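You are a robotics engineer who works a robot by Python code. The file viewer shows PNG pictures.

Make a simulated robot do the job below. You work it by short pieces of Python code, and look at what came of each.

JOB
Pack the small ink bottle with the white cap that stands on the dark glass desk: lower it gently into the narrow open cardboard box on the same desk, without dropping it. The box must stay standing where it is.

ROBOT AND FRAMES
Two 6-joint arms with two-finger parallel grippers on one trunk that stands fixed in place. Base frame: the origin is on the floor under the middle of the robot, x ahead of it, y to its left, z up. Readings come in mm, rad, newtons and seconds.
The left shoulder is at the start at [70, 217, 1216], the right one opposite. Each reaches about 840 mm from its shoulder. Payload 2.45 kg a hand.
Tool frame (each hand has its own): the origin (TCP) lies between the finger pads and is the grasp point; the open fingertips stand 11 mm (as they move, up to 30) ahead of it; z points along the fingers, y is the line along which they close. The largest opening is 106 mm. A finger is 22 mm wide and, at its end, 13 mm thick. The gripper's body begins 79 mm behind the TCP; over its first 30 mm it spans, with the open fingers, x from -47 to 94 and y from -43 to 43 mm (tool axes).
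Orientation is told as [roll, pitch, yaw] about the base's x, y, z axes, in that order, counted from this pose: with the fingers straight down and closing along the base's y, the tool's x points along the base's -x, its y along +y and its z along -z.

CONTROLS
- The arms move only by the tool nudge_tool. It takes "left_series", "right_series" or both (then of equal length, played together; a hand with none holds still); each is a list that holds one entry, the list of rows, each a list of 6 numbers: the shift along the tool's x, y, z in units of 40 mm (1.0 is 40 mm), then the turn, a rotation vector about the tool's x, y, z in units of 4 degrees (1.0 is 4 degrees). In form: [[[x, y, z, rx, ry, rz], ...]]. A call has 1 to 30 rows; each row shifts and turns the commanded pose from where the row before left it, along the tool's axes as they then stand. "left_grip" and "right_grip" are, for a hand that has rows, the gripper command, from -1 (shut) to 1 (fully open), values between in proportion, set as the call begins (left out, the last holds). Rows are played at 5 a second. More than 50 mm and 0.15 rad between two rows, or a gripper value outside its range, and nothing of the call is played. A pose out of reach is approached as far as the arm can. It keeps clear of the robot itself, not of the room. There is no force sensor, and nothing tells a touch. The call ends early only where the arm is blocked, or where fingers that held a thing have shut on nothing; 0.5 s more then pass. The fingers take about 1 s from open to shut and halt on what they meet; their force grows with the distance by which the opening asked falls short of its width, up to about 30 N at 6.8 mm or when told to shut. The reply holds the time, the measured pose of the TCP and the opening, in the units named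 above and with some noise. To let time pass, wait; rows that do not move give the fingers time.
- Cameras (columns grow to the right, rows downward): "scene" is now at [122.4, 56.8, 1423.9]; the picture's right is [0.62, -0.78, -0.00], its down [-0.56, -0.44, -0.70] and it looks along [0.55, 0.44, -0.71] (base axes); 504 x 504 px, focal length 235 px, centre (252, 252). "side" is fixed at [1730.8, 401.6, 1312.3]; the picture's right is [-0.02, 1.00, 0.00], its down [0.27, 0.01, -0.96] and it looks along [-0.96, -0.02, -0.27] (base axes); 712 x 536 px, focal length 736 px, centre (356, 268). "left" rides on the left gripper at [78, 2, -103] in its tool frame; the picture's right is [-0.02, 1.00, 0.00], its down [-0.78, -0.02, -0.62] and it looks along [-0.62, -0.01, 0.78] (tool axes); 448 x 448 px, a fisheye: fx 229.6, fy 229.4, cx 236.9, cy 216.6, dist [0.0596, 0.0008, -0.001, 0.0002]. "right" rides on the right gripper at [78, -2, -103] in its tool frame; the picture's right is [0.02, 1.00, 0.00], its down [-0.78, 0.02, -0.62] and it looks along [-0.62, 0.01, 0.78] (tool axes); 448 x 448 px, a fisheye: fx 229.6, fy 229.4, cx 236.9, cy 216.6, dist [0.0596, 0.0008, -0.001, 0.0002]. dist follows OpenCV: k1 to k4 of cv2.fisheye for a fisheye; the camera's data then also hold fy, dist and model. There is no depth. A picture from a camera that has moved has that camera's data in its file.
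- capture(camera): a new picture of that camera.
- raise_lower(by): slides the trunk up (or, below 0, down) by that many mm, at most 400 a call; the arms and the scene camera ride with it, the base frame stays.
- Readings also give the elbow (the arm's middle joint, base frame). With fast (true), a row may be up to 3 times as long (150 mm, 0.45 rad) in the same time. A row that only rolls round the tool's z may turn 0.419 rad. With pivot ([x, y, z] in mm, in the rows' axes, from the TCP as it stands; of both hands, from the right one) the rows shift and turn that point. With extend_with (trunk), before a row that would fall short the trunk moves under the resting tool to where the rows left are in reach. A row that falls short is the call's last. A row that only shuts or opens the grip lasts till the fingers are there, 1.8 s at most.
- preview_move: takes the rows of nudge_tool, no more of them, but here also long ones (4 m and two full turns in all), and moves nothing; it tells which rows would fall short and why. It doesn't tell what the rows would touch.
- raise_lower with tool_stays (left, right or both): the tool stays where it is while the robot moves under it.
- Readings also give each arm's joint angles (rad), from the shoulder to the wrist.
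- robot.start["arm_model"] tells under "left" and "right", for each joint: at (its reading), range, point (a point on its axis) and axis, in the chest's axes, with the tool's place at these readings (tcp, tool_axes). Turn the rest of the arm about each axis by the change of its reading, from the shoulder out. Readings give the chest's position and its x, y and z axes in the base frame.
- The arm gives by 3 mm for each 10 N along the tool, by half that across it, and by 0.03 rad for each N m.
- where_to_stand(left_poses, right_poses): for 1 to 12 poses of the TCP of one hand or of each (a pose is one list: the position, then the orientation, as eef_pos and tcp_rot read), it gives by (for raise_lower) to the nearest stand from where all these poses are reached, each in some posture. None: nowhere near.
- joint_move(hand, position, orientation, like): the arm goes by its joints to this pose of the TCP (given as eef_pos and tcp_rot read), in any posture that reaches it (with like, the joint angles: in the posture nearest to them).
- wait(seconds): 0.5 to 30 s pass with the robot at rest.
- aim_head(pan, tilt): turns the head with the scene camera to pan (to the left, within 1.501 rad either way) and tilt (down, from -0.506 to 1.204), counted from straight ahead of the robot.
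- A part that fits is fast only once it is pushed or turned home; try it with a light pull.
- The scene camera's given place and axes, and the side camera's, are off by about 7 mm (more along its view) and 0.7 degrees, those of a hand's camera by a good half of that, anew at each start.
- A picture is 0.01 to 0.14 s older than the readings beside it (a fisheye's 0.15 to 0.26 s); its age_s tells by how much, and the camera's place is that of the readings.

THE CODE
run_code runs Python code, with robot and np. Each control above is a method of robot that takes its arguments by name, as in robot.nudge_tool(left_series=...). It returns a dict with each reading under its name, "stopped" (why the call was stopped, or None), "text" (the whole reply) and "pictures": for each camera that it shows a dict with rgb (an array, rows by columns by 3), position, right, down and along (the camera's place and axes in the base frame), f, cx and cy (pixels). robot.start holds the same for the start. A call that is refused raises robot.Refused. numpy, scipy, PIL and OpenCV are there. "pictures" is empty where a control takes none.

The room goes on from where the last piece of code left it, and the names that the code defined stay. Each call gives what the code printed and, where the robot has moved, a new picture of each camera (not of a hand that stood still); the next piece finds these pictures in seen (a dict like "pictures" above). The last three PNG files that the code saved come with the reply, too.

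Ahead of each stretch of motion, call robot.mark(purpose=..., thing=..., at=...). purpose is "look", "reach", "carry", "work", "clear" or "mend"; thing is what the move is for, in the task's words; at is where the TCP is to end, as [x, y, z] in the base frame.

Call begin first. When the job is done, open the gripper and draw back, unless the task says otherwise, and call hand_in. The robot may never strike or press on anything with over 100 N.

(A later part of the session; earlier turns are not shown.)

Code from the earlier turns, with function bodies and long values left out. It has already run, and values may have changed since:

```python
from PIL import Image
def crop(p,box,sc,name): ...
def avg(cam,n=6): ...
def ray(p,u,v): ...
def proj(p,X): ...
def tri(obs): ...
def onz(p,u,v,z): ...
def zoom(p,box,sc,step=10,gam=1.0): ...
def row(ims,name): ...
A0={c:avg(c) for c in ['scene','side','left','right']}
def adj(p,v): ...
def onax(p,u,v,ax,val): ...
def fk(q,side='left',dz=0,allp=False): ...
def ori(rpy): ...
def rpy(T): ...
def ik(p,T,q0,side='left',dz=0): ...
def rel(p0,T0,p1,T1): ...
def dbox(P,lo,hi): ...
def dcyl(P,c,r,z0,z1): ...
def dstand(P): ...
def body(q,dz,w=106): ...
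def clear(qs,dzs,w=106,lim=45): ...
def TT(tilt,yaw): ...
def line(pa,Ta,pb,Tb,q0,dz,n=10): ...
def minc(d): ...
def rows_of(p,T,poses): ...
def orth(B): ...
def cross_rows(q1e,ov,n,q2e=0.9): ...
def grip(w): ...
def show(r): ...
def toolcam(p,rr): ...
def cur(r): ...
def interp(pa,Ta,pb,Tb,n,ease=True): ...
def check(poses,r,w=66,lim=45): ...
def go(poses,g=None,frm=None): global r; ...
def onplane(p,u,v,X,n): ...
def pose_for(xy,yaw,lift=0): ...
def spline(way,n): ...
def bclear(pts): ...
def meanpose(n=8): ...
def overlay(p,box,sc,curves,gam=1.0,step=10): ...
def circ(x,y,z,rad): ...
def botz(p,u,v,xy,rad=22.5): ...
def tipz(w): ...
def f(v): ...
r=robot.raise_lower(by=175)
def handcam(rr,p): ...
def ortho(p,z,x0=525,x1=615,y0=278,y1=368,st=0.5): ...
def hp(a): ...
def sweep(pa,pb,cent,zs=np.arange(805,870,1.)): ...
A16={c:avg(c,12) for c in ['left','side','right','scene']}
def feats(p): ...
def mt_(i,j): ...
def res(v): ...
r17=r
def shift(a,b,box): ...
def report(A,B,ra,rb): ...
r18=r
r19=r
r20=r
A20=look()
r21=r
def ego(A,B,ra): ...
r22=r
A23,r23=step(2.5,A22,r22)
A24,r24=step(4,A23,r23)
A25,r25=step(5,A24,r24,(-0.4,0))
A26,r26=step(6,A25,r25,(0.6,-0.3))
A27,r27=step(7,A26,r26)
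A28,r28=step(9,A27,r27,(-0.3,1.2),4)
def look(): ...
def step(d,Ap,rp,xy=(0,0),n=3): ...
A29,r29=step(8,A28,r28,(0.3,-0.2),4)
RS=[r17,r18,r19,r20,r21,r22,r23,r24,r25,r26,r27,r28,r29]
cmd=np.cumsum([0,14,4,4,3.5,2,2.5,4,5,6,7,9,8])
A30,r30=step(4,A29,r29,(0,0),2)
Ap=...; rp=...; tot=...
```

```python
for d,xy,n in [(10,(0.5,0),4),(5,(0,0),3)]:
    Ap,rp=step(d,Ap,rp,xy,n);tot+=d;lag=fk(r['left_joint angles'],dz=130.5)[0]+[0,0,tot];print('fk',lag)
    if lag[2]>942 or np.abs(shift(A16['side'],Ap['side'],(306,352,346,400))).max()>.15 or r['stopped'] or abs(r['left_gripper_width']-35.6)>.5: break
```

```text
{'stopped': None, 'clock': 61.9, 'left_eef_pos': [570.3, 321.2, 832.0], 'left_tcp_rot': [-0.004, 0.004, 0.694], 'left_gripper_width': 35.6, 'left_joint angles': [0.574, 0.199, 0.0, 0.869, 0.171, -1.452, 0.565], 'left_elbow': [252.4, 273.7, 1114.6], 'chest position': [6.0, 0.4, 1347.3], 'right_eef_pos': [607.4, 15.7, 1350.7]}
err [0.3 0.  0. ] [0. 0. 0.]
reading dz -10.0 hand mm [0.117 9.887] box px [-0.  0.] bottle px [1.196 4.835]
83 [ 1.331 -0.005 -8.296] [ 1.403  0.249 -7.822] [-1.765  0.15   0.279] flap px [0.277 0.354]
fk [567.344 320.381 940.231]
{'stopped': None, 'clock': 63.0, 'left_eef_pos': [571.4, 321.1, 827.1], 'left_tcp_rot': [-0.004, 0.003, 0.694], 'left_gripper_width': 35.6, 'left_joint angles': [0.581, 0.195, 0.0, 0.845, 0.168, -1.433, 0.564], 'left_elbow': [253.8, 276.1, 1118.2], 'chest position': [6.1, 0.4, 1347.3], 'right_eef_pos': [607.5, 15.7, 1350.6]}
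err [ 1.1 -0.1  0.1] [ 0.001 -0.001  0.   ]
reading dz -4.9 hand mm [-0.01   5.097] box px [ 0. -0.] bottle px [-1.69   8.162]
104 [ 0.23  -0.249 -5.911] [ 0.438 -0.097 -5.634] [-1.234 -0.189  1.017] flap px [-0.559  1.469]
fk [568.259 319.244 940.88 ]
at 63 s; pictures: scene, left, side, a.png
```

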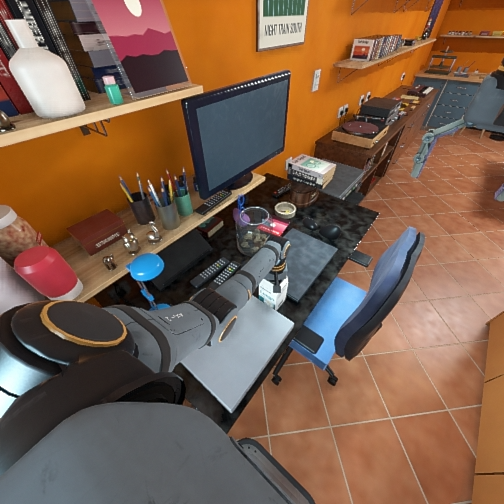

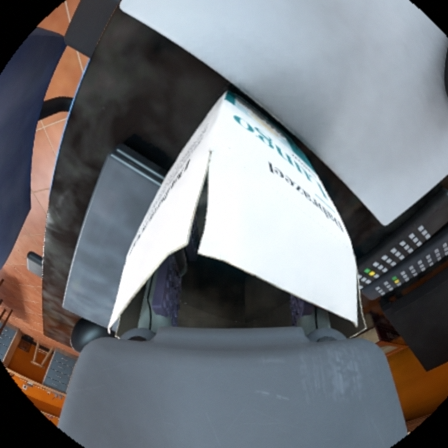

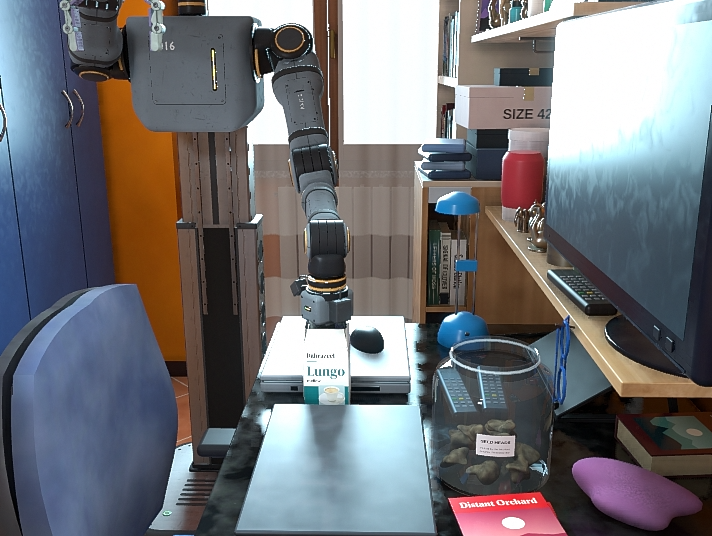

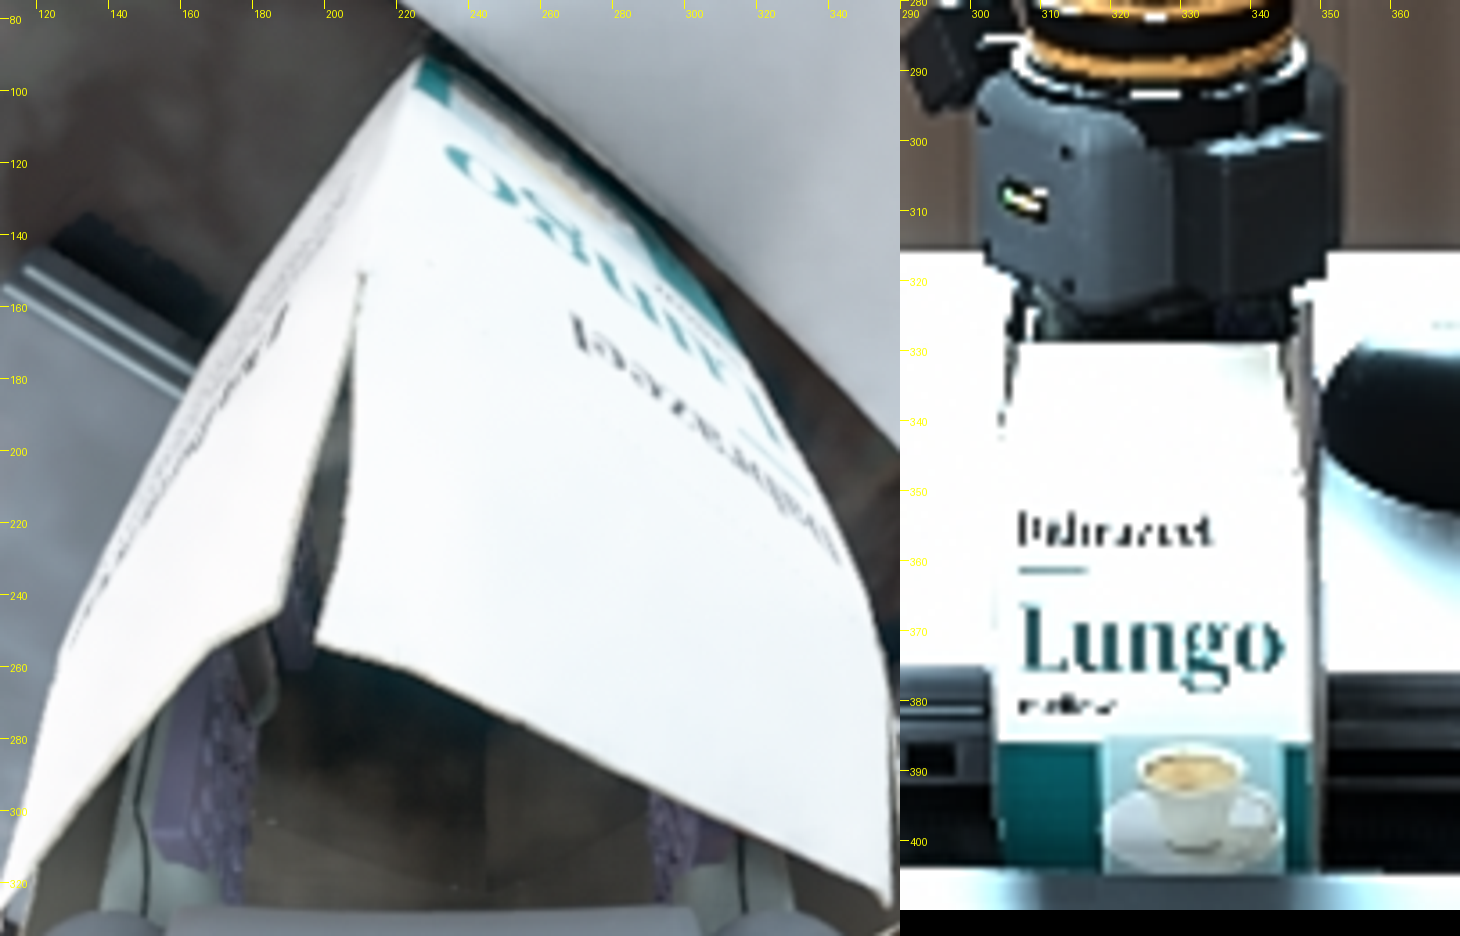

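```python
Ap,rp=step(4,Ap,rp,(0,0),3);tot+=4;print('fk',fk(r['left_joint angles'],dz=130.5)[0]+[0,0,tot])
```

```text
{'stopped': None, 'clock': 63.7, 'left_eef_pos': [571.8, 320.7, 827.3], 'left_tcp_rot': [-0.002, 0.003, 0.694], 'left_gripper_width': 35.6, 'left_joint angles': [0.588, 0.195, 0.0, 0.827, 0.166, -1.424, 0.562], 'left_elbow': [255.0, 272.8, 1117.4], 'chest position': [3.3, 0.3, 1346.6], 'right_eef_pos': [607.9, 15.3, 1352.2]}
err [ 0.4 -0.4  4.2] [ 0.002  0.001 -0.   ]
reading dz 0.2 hand mm [-0.641  0.802] box px [ 0. -0.] bottle px [1.34  3.302]
84 [-0.44  -0.228 -0.834] [-0.07  -1.503 -1.606] [ 3.958 -1.031  2.263] flap px [0.07  1.385]
fk [568.496 320.276 942.765]
at 64 s; pictures: scene, side, a.png
```

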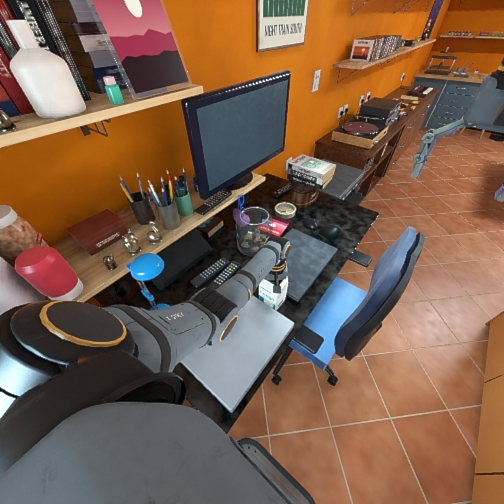

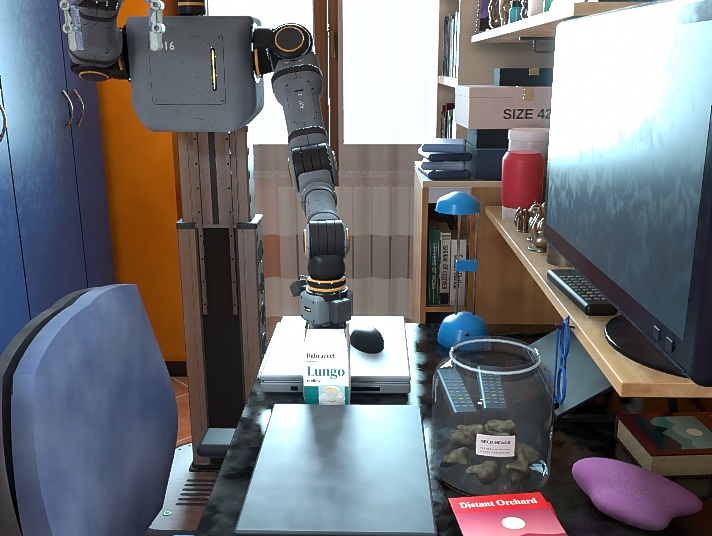

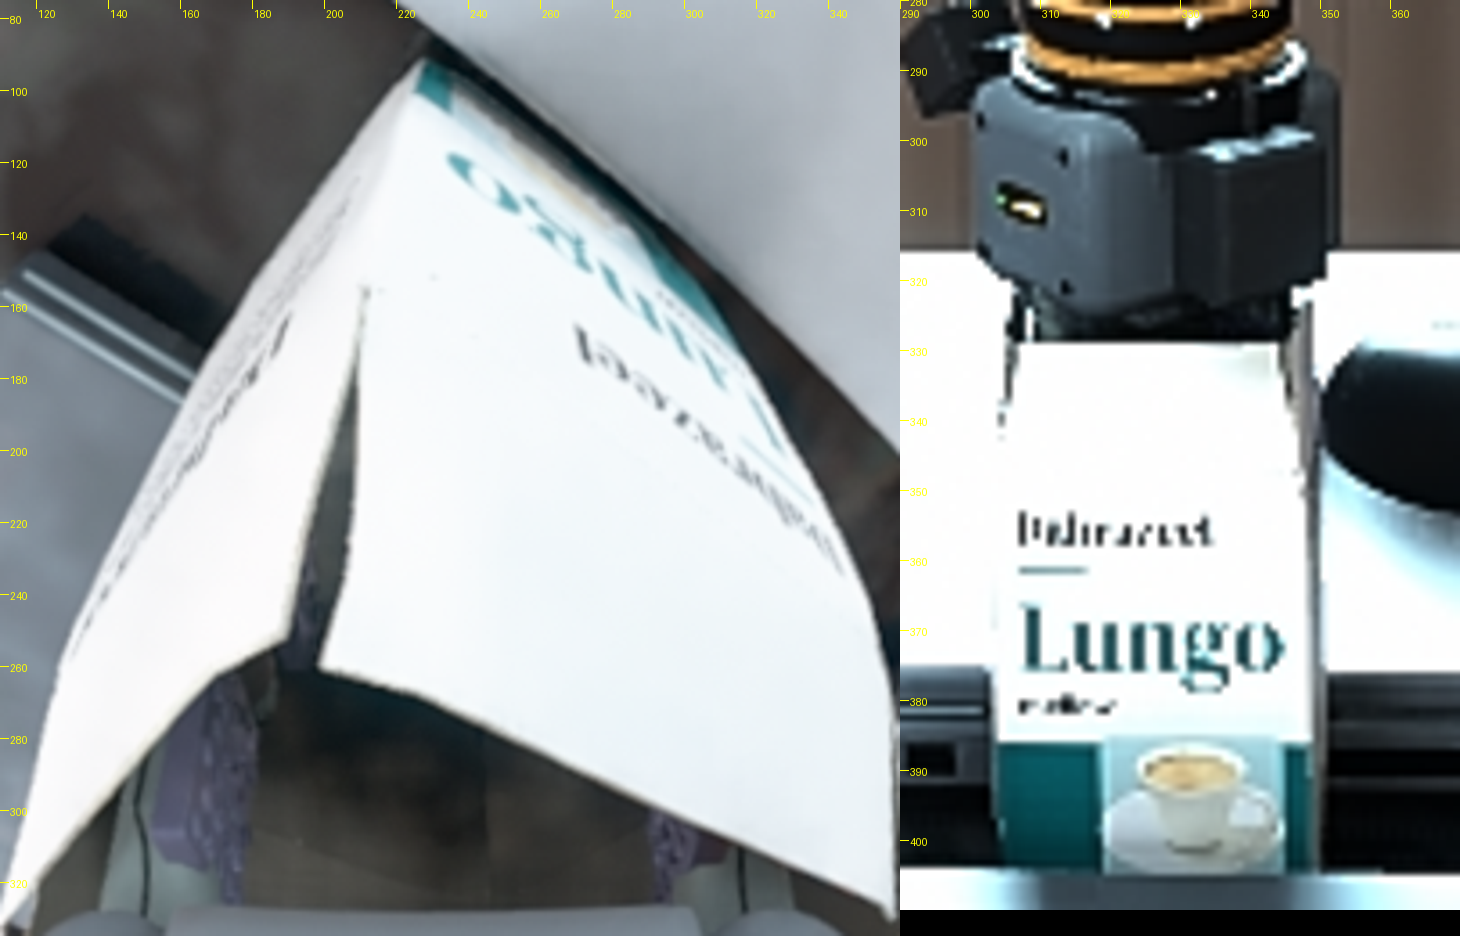

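```python
robot.mark(purpose="clear",thing="small ink bottle with the white cap",at=[571.,321.,990.])
pc,Tc,qc,dz=cur(r)
go([(pc+[0,0,d],Tc) for d in (1.5,2.8,2.8,2.8,2.8,2.8)],grip(39.2))
A=look();print('box',shift(A16['side'],A['side'],(306,352,346,400)))
if r['left_gripper_width']>38 and np.abs(shift(A16['side'],A['side'],(306,352,346,400))).max()<.3:
    pc,Tc,qc,dz=cur(r);go([(pc+[0,0,d],Tc) for d in (1.5,4,7,11,15)])
    A=look();print('box',shift(A16['side'],A['side'],(306,352,346,400)))
```

```text
{'stopped': None, 'clock': 65.0, 'left_eef_pos': [572.2, 321.1, 825.5], 'left_tcp_rot': [0.0, 0.001, 0.693], 'left_gripper_width': 39.5, 'left_joint angles': [0.583, 0.195, 0.0, 0.838, 0.166, -1.429, 0.562], 'left_elbow': [257.2, 274.9, 1118.3], 'chest position': [5.8, 1.8, 1346.4], 'right_eef_pos': [607.8, 17.2, 1350.2]}
err [ 0.4  0.4 -4.6] [ 0.003 -0.    -0.001]
box [ 0.285 -0.071]
{'stopped': None, 'clock': 66.5, 'left_eef_pos': [569.9, 322.5, 839.8], 'left_tcp_rot': [0.0, 0.001, 0.693], 'left_gripper_width': 39.5, 'left_joint angles': [0.564, 0.201, 0.0, 0.913, 0.171, -1.484, 0.572], 'left_elbow': [252.6, 274.1, 1116.1], 'chest position': [5.5, 1.6, 1346.4], 'right_eef_pos': [607.5, 16.9, 1350.4]}
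err [-2.3  1.4 -0.7] [0. 0. 0.]
box [ 0.284 -0.073]
at 66 s; pictures: scene, left, side, a.png
```

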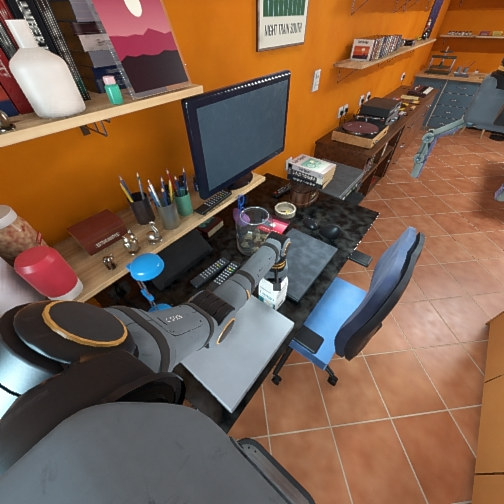

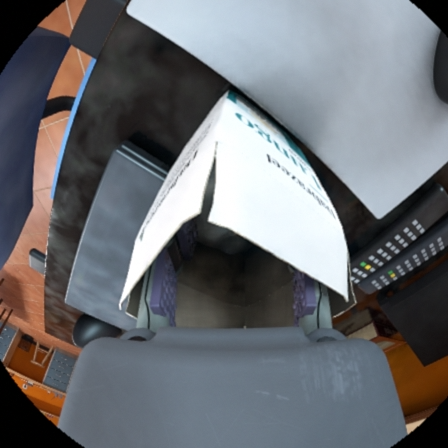

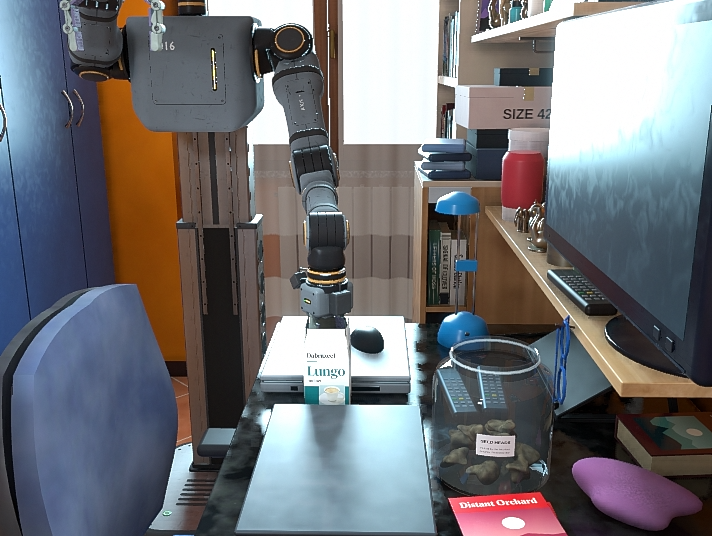

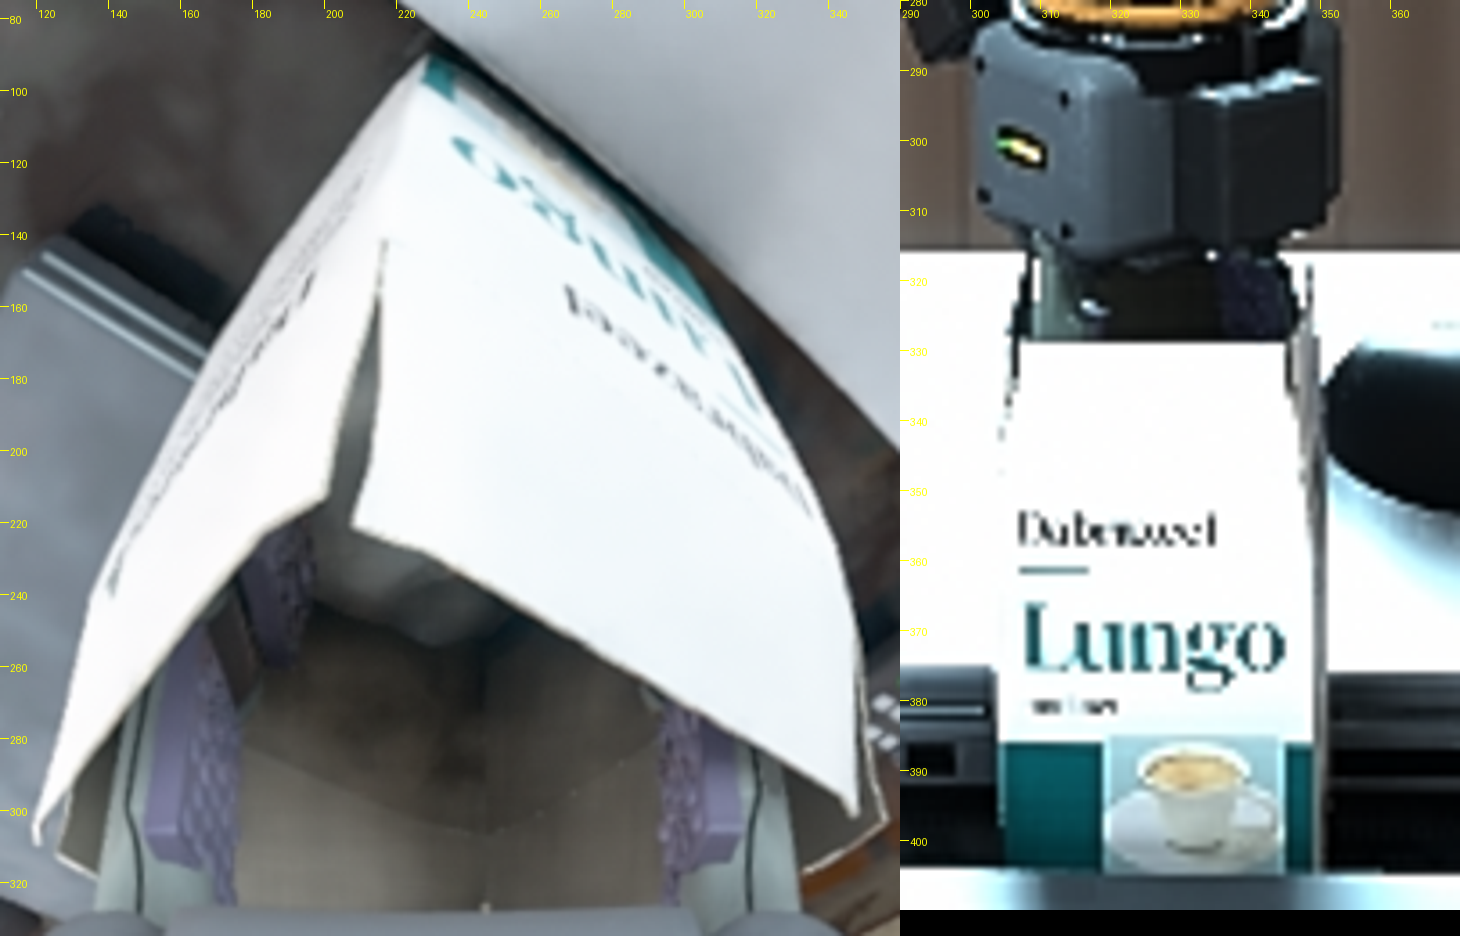

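```python
pc,Tc,qc,dz=cur(r)
go(interp(pc,Tc,np.array([pc[0],pc[1],950.]),Tc,13),grip(27))
A=look();print('box',shift(A16['side'],A['side'],(306,352,346,400)))
```

```text
{'stopped': None, 'clock': 69.5, 'left_eef_pos': [570.5, 320.1, 950.8], 'left_tcp_rot': [-0.001, 0.003, 0.693], 'left_gripper_width': 27.6, 'left_joint angles': [0.562, 0.246, 0.0, 1.253, 0.216, -1.822, 0.616], 'left_elbow': [247.6, 290.1, 1118.1], 'chest position': [5.5, 1.7, 1346.4], 'right_eef_pos': [607.5, 17.0, 1350.3]}
err [ 0.6 -2.4  0.8] [-0.002  0.001  0.   ]
box [ 0.284 -0.072]
at 69 s; pictures: scene, left, side, a.png
```

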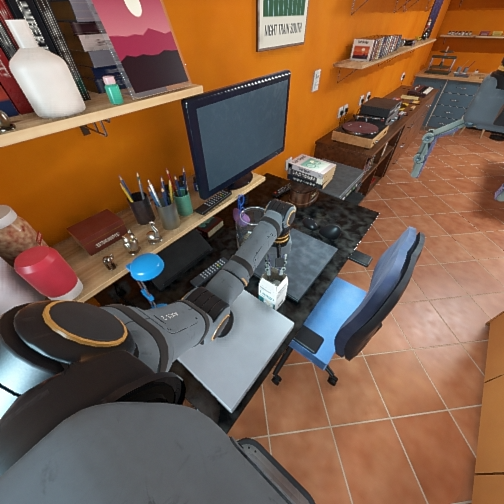

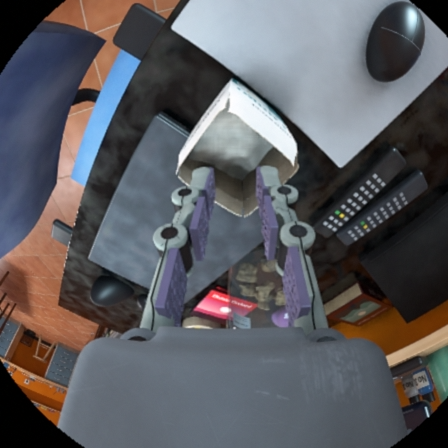

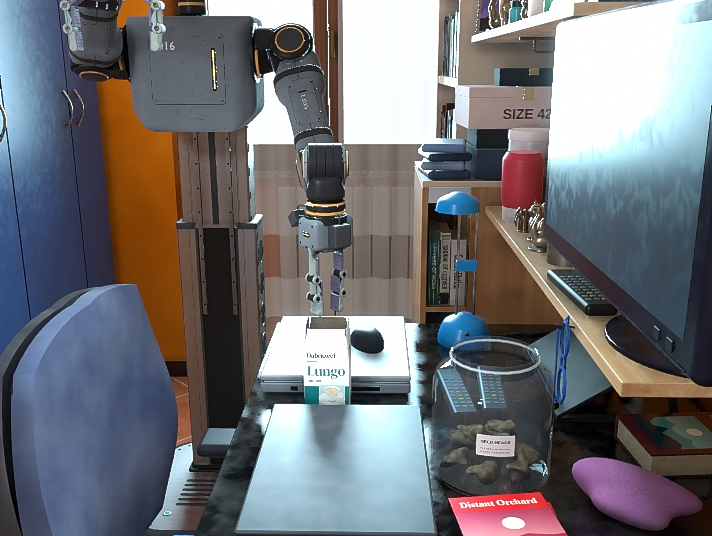

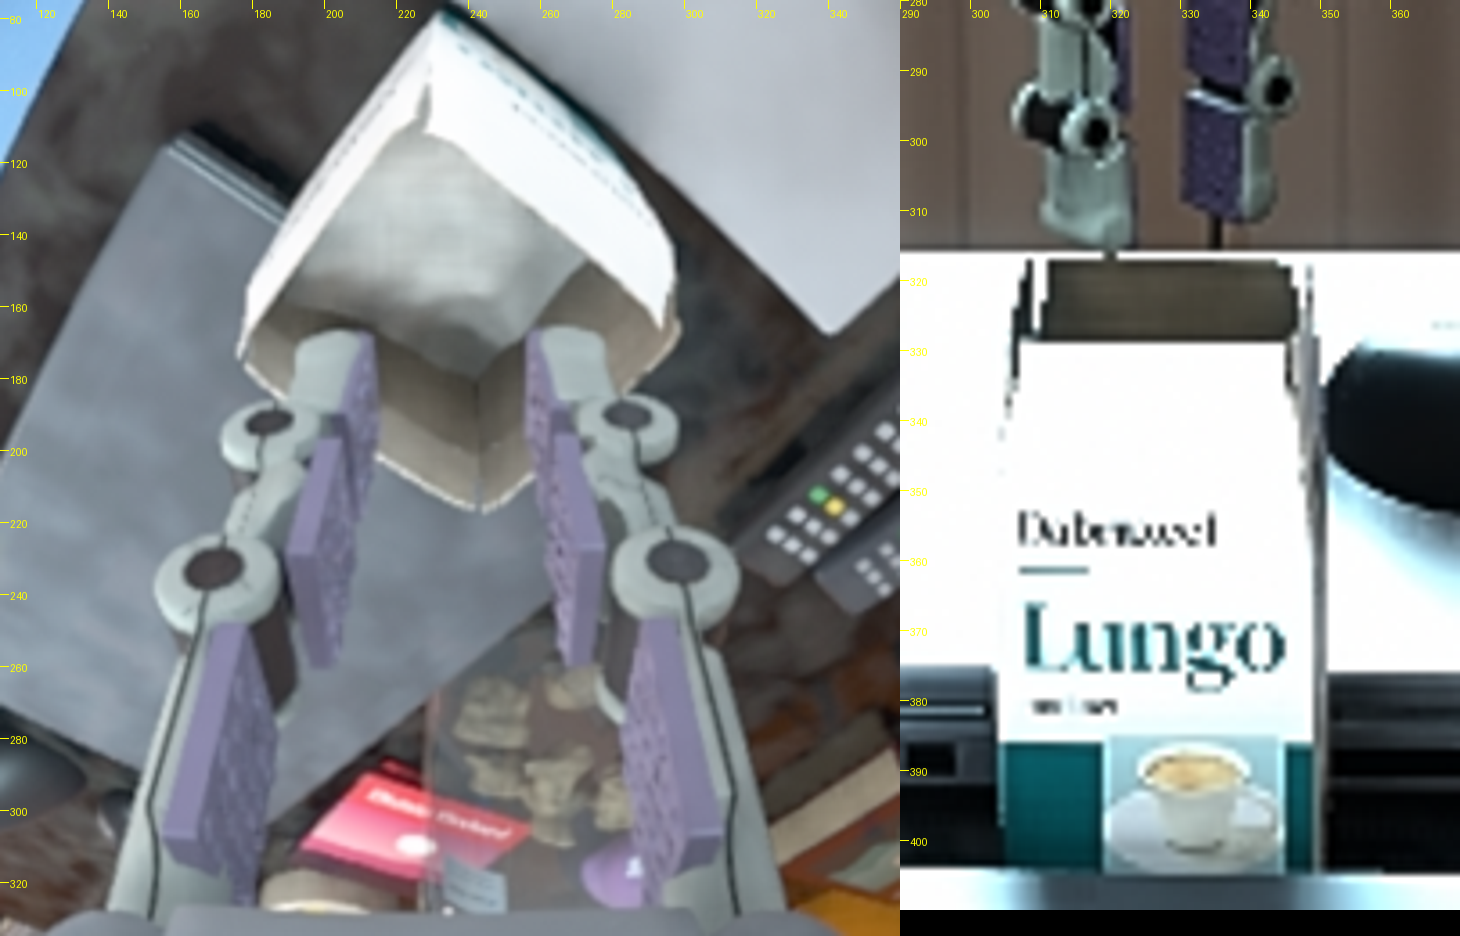

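```python
pc,Tc,qc,dz=cur(r);end=np.array([571,335,1050.])
poses=interp(pc,Tc,end,TT(18,40),7);check(poses,r,106)
robot.mark(purpose="clear",thing="narrow open cardboard box",at=end.tolist())
go(poses,1.0)
F_=avg('side',6);row([zoom(A0['side'],(240,180,712,536),1.8,step=50),zoom(F_,(240,180,712,536),1.8,step=50)],'a.png')
Image.fromarray((np.abs(F_['rgb']-A0['side']['rgb'])*3).clip(0,255).astype(np.uint8)).save('b.png')
```

```text
ikerr 0.0 qend [ 0.487  0.258  0.     1.668  0.053 -1.906  0.629] {'box': (43, 'tip', 0)}
every row is in reach
{'stopped': None, 'clock': 71.4, 'left_eef_pos': [570.0, 336.6, 1049.6], 'left_tcp_rot': [-0.003, -0.313, 0.699], 'left_gripper_width': 105.5, 'left_joint angles': [0.48, 0.258, 0.0, 1.677, 0.056, -1.902, 0.635], 'left_elbow': [228.6, 292.0, 1107.6], 'chest position': [5.3, 1.8, 1346.4], 'right_eef_pos': [607.4, 17.1, 1350.2]}
err [-1.   1.6 -0.4] [-0.003 -0.001 -0.   ]
at 71 s; pictures: scene, left, side, a.png, b.png
```

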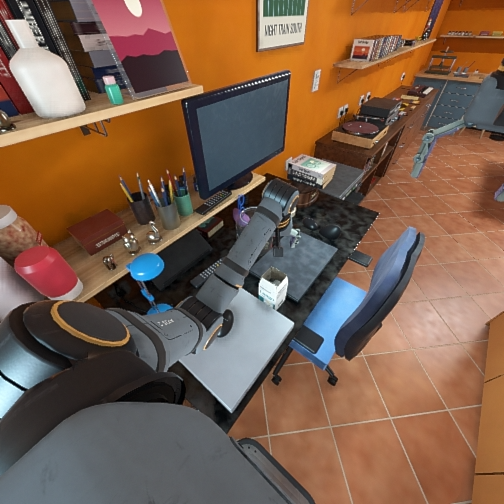

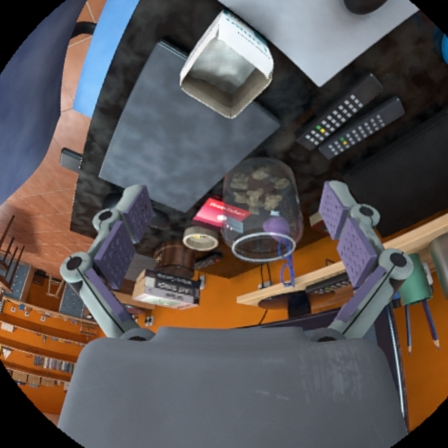

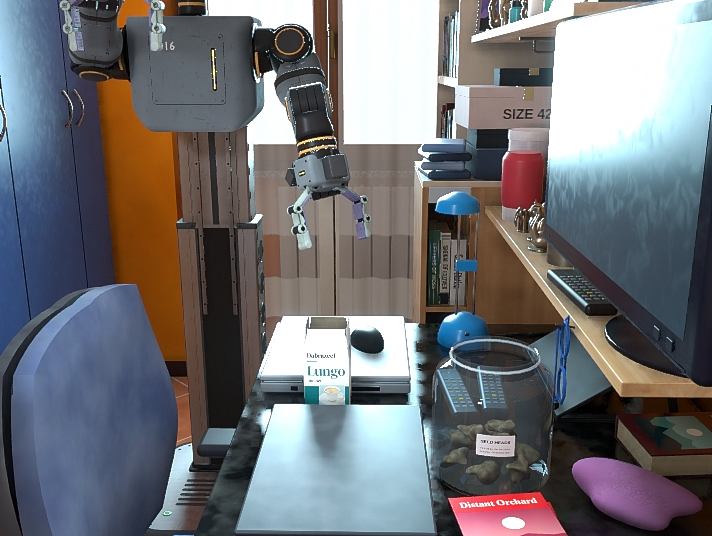

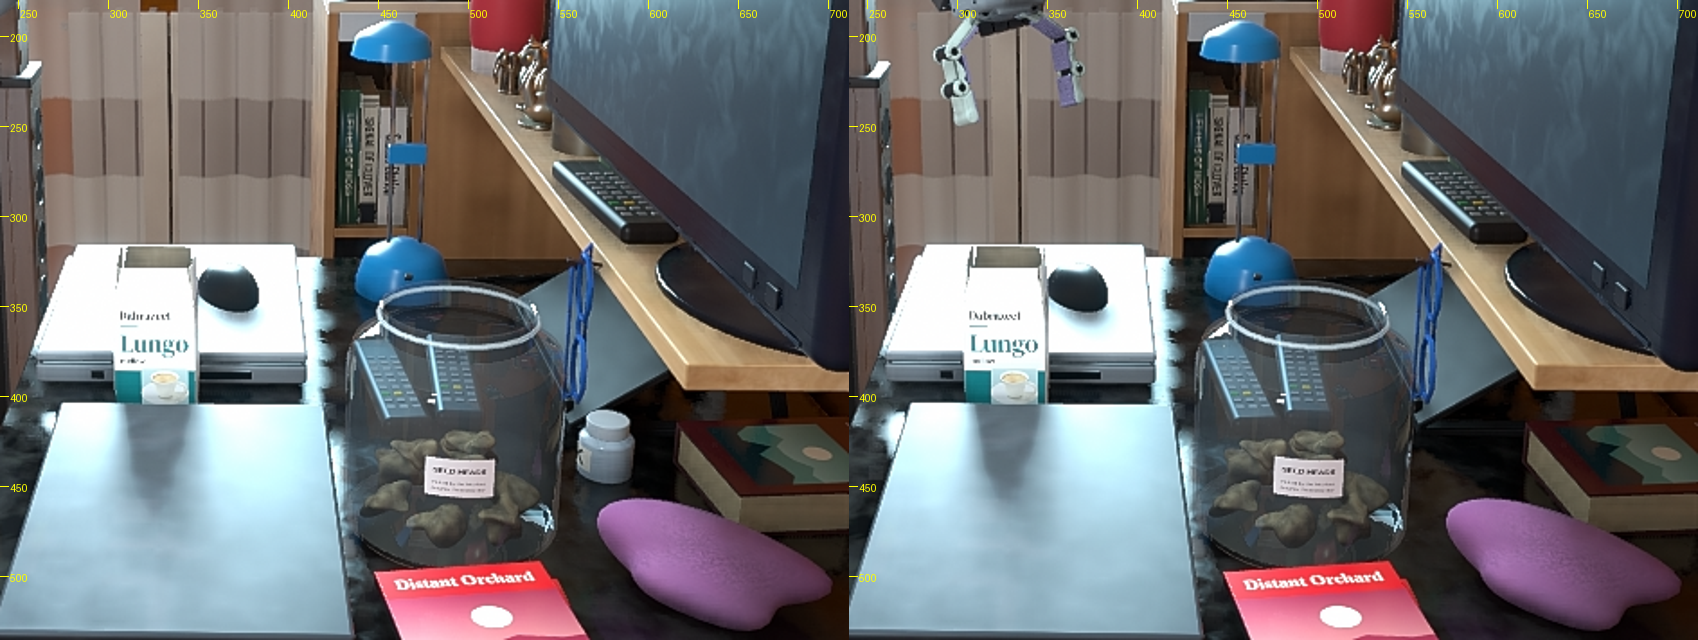

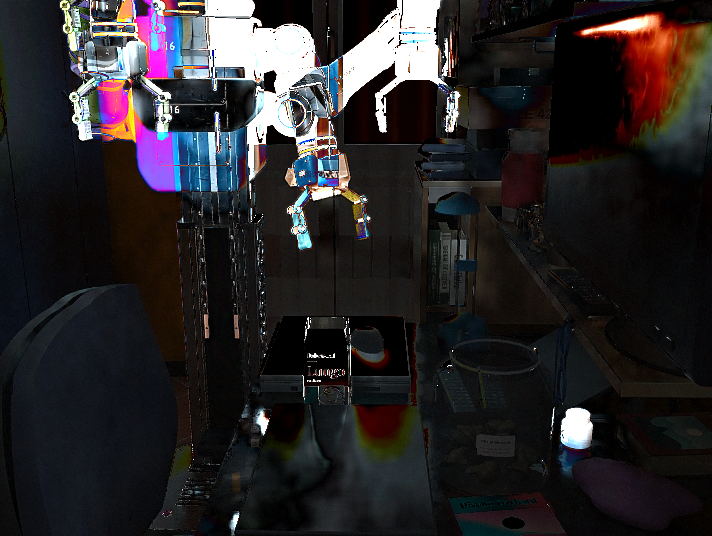

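Request:
hand_in()

```text
Handed in.
```

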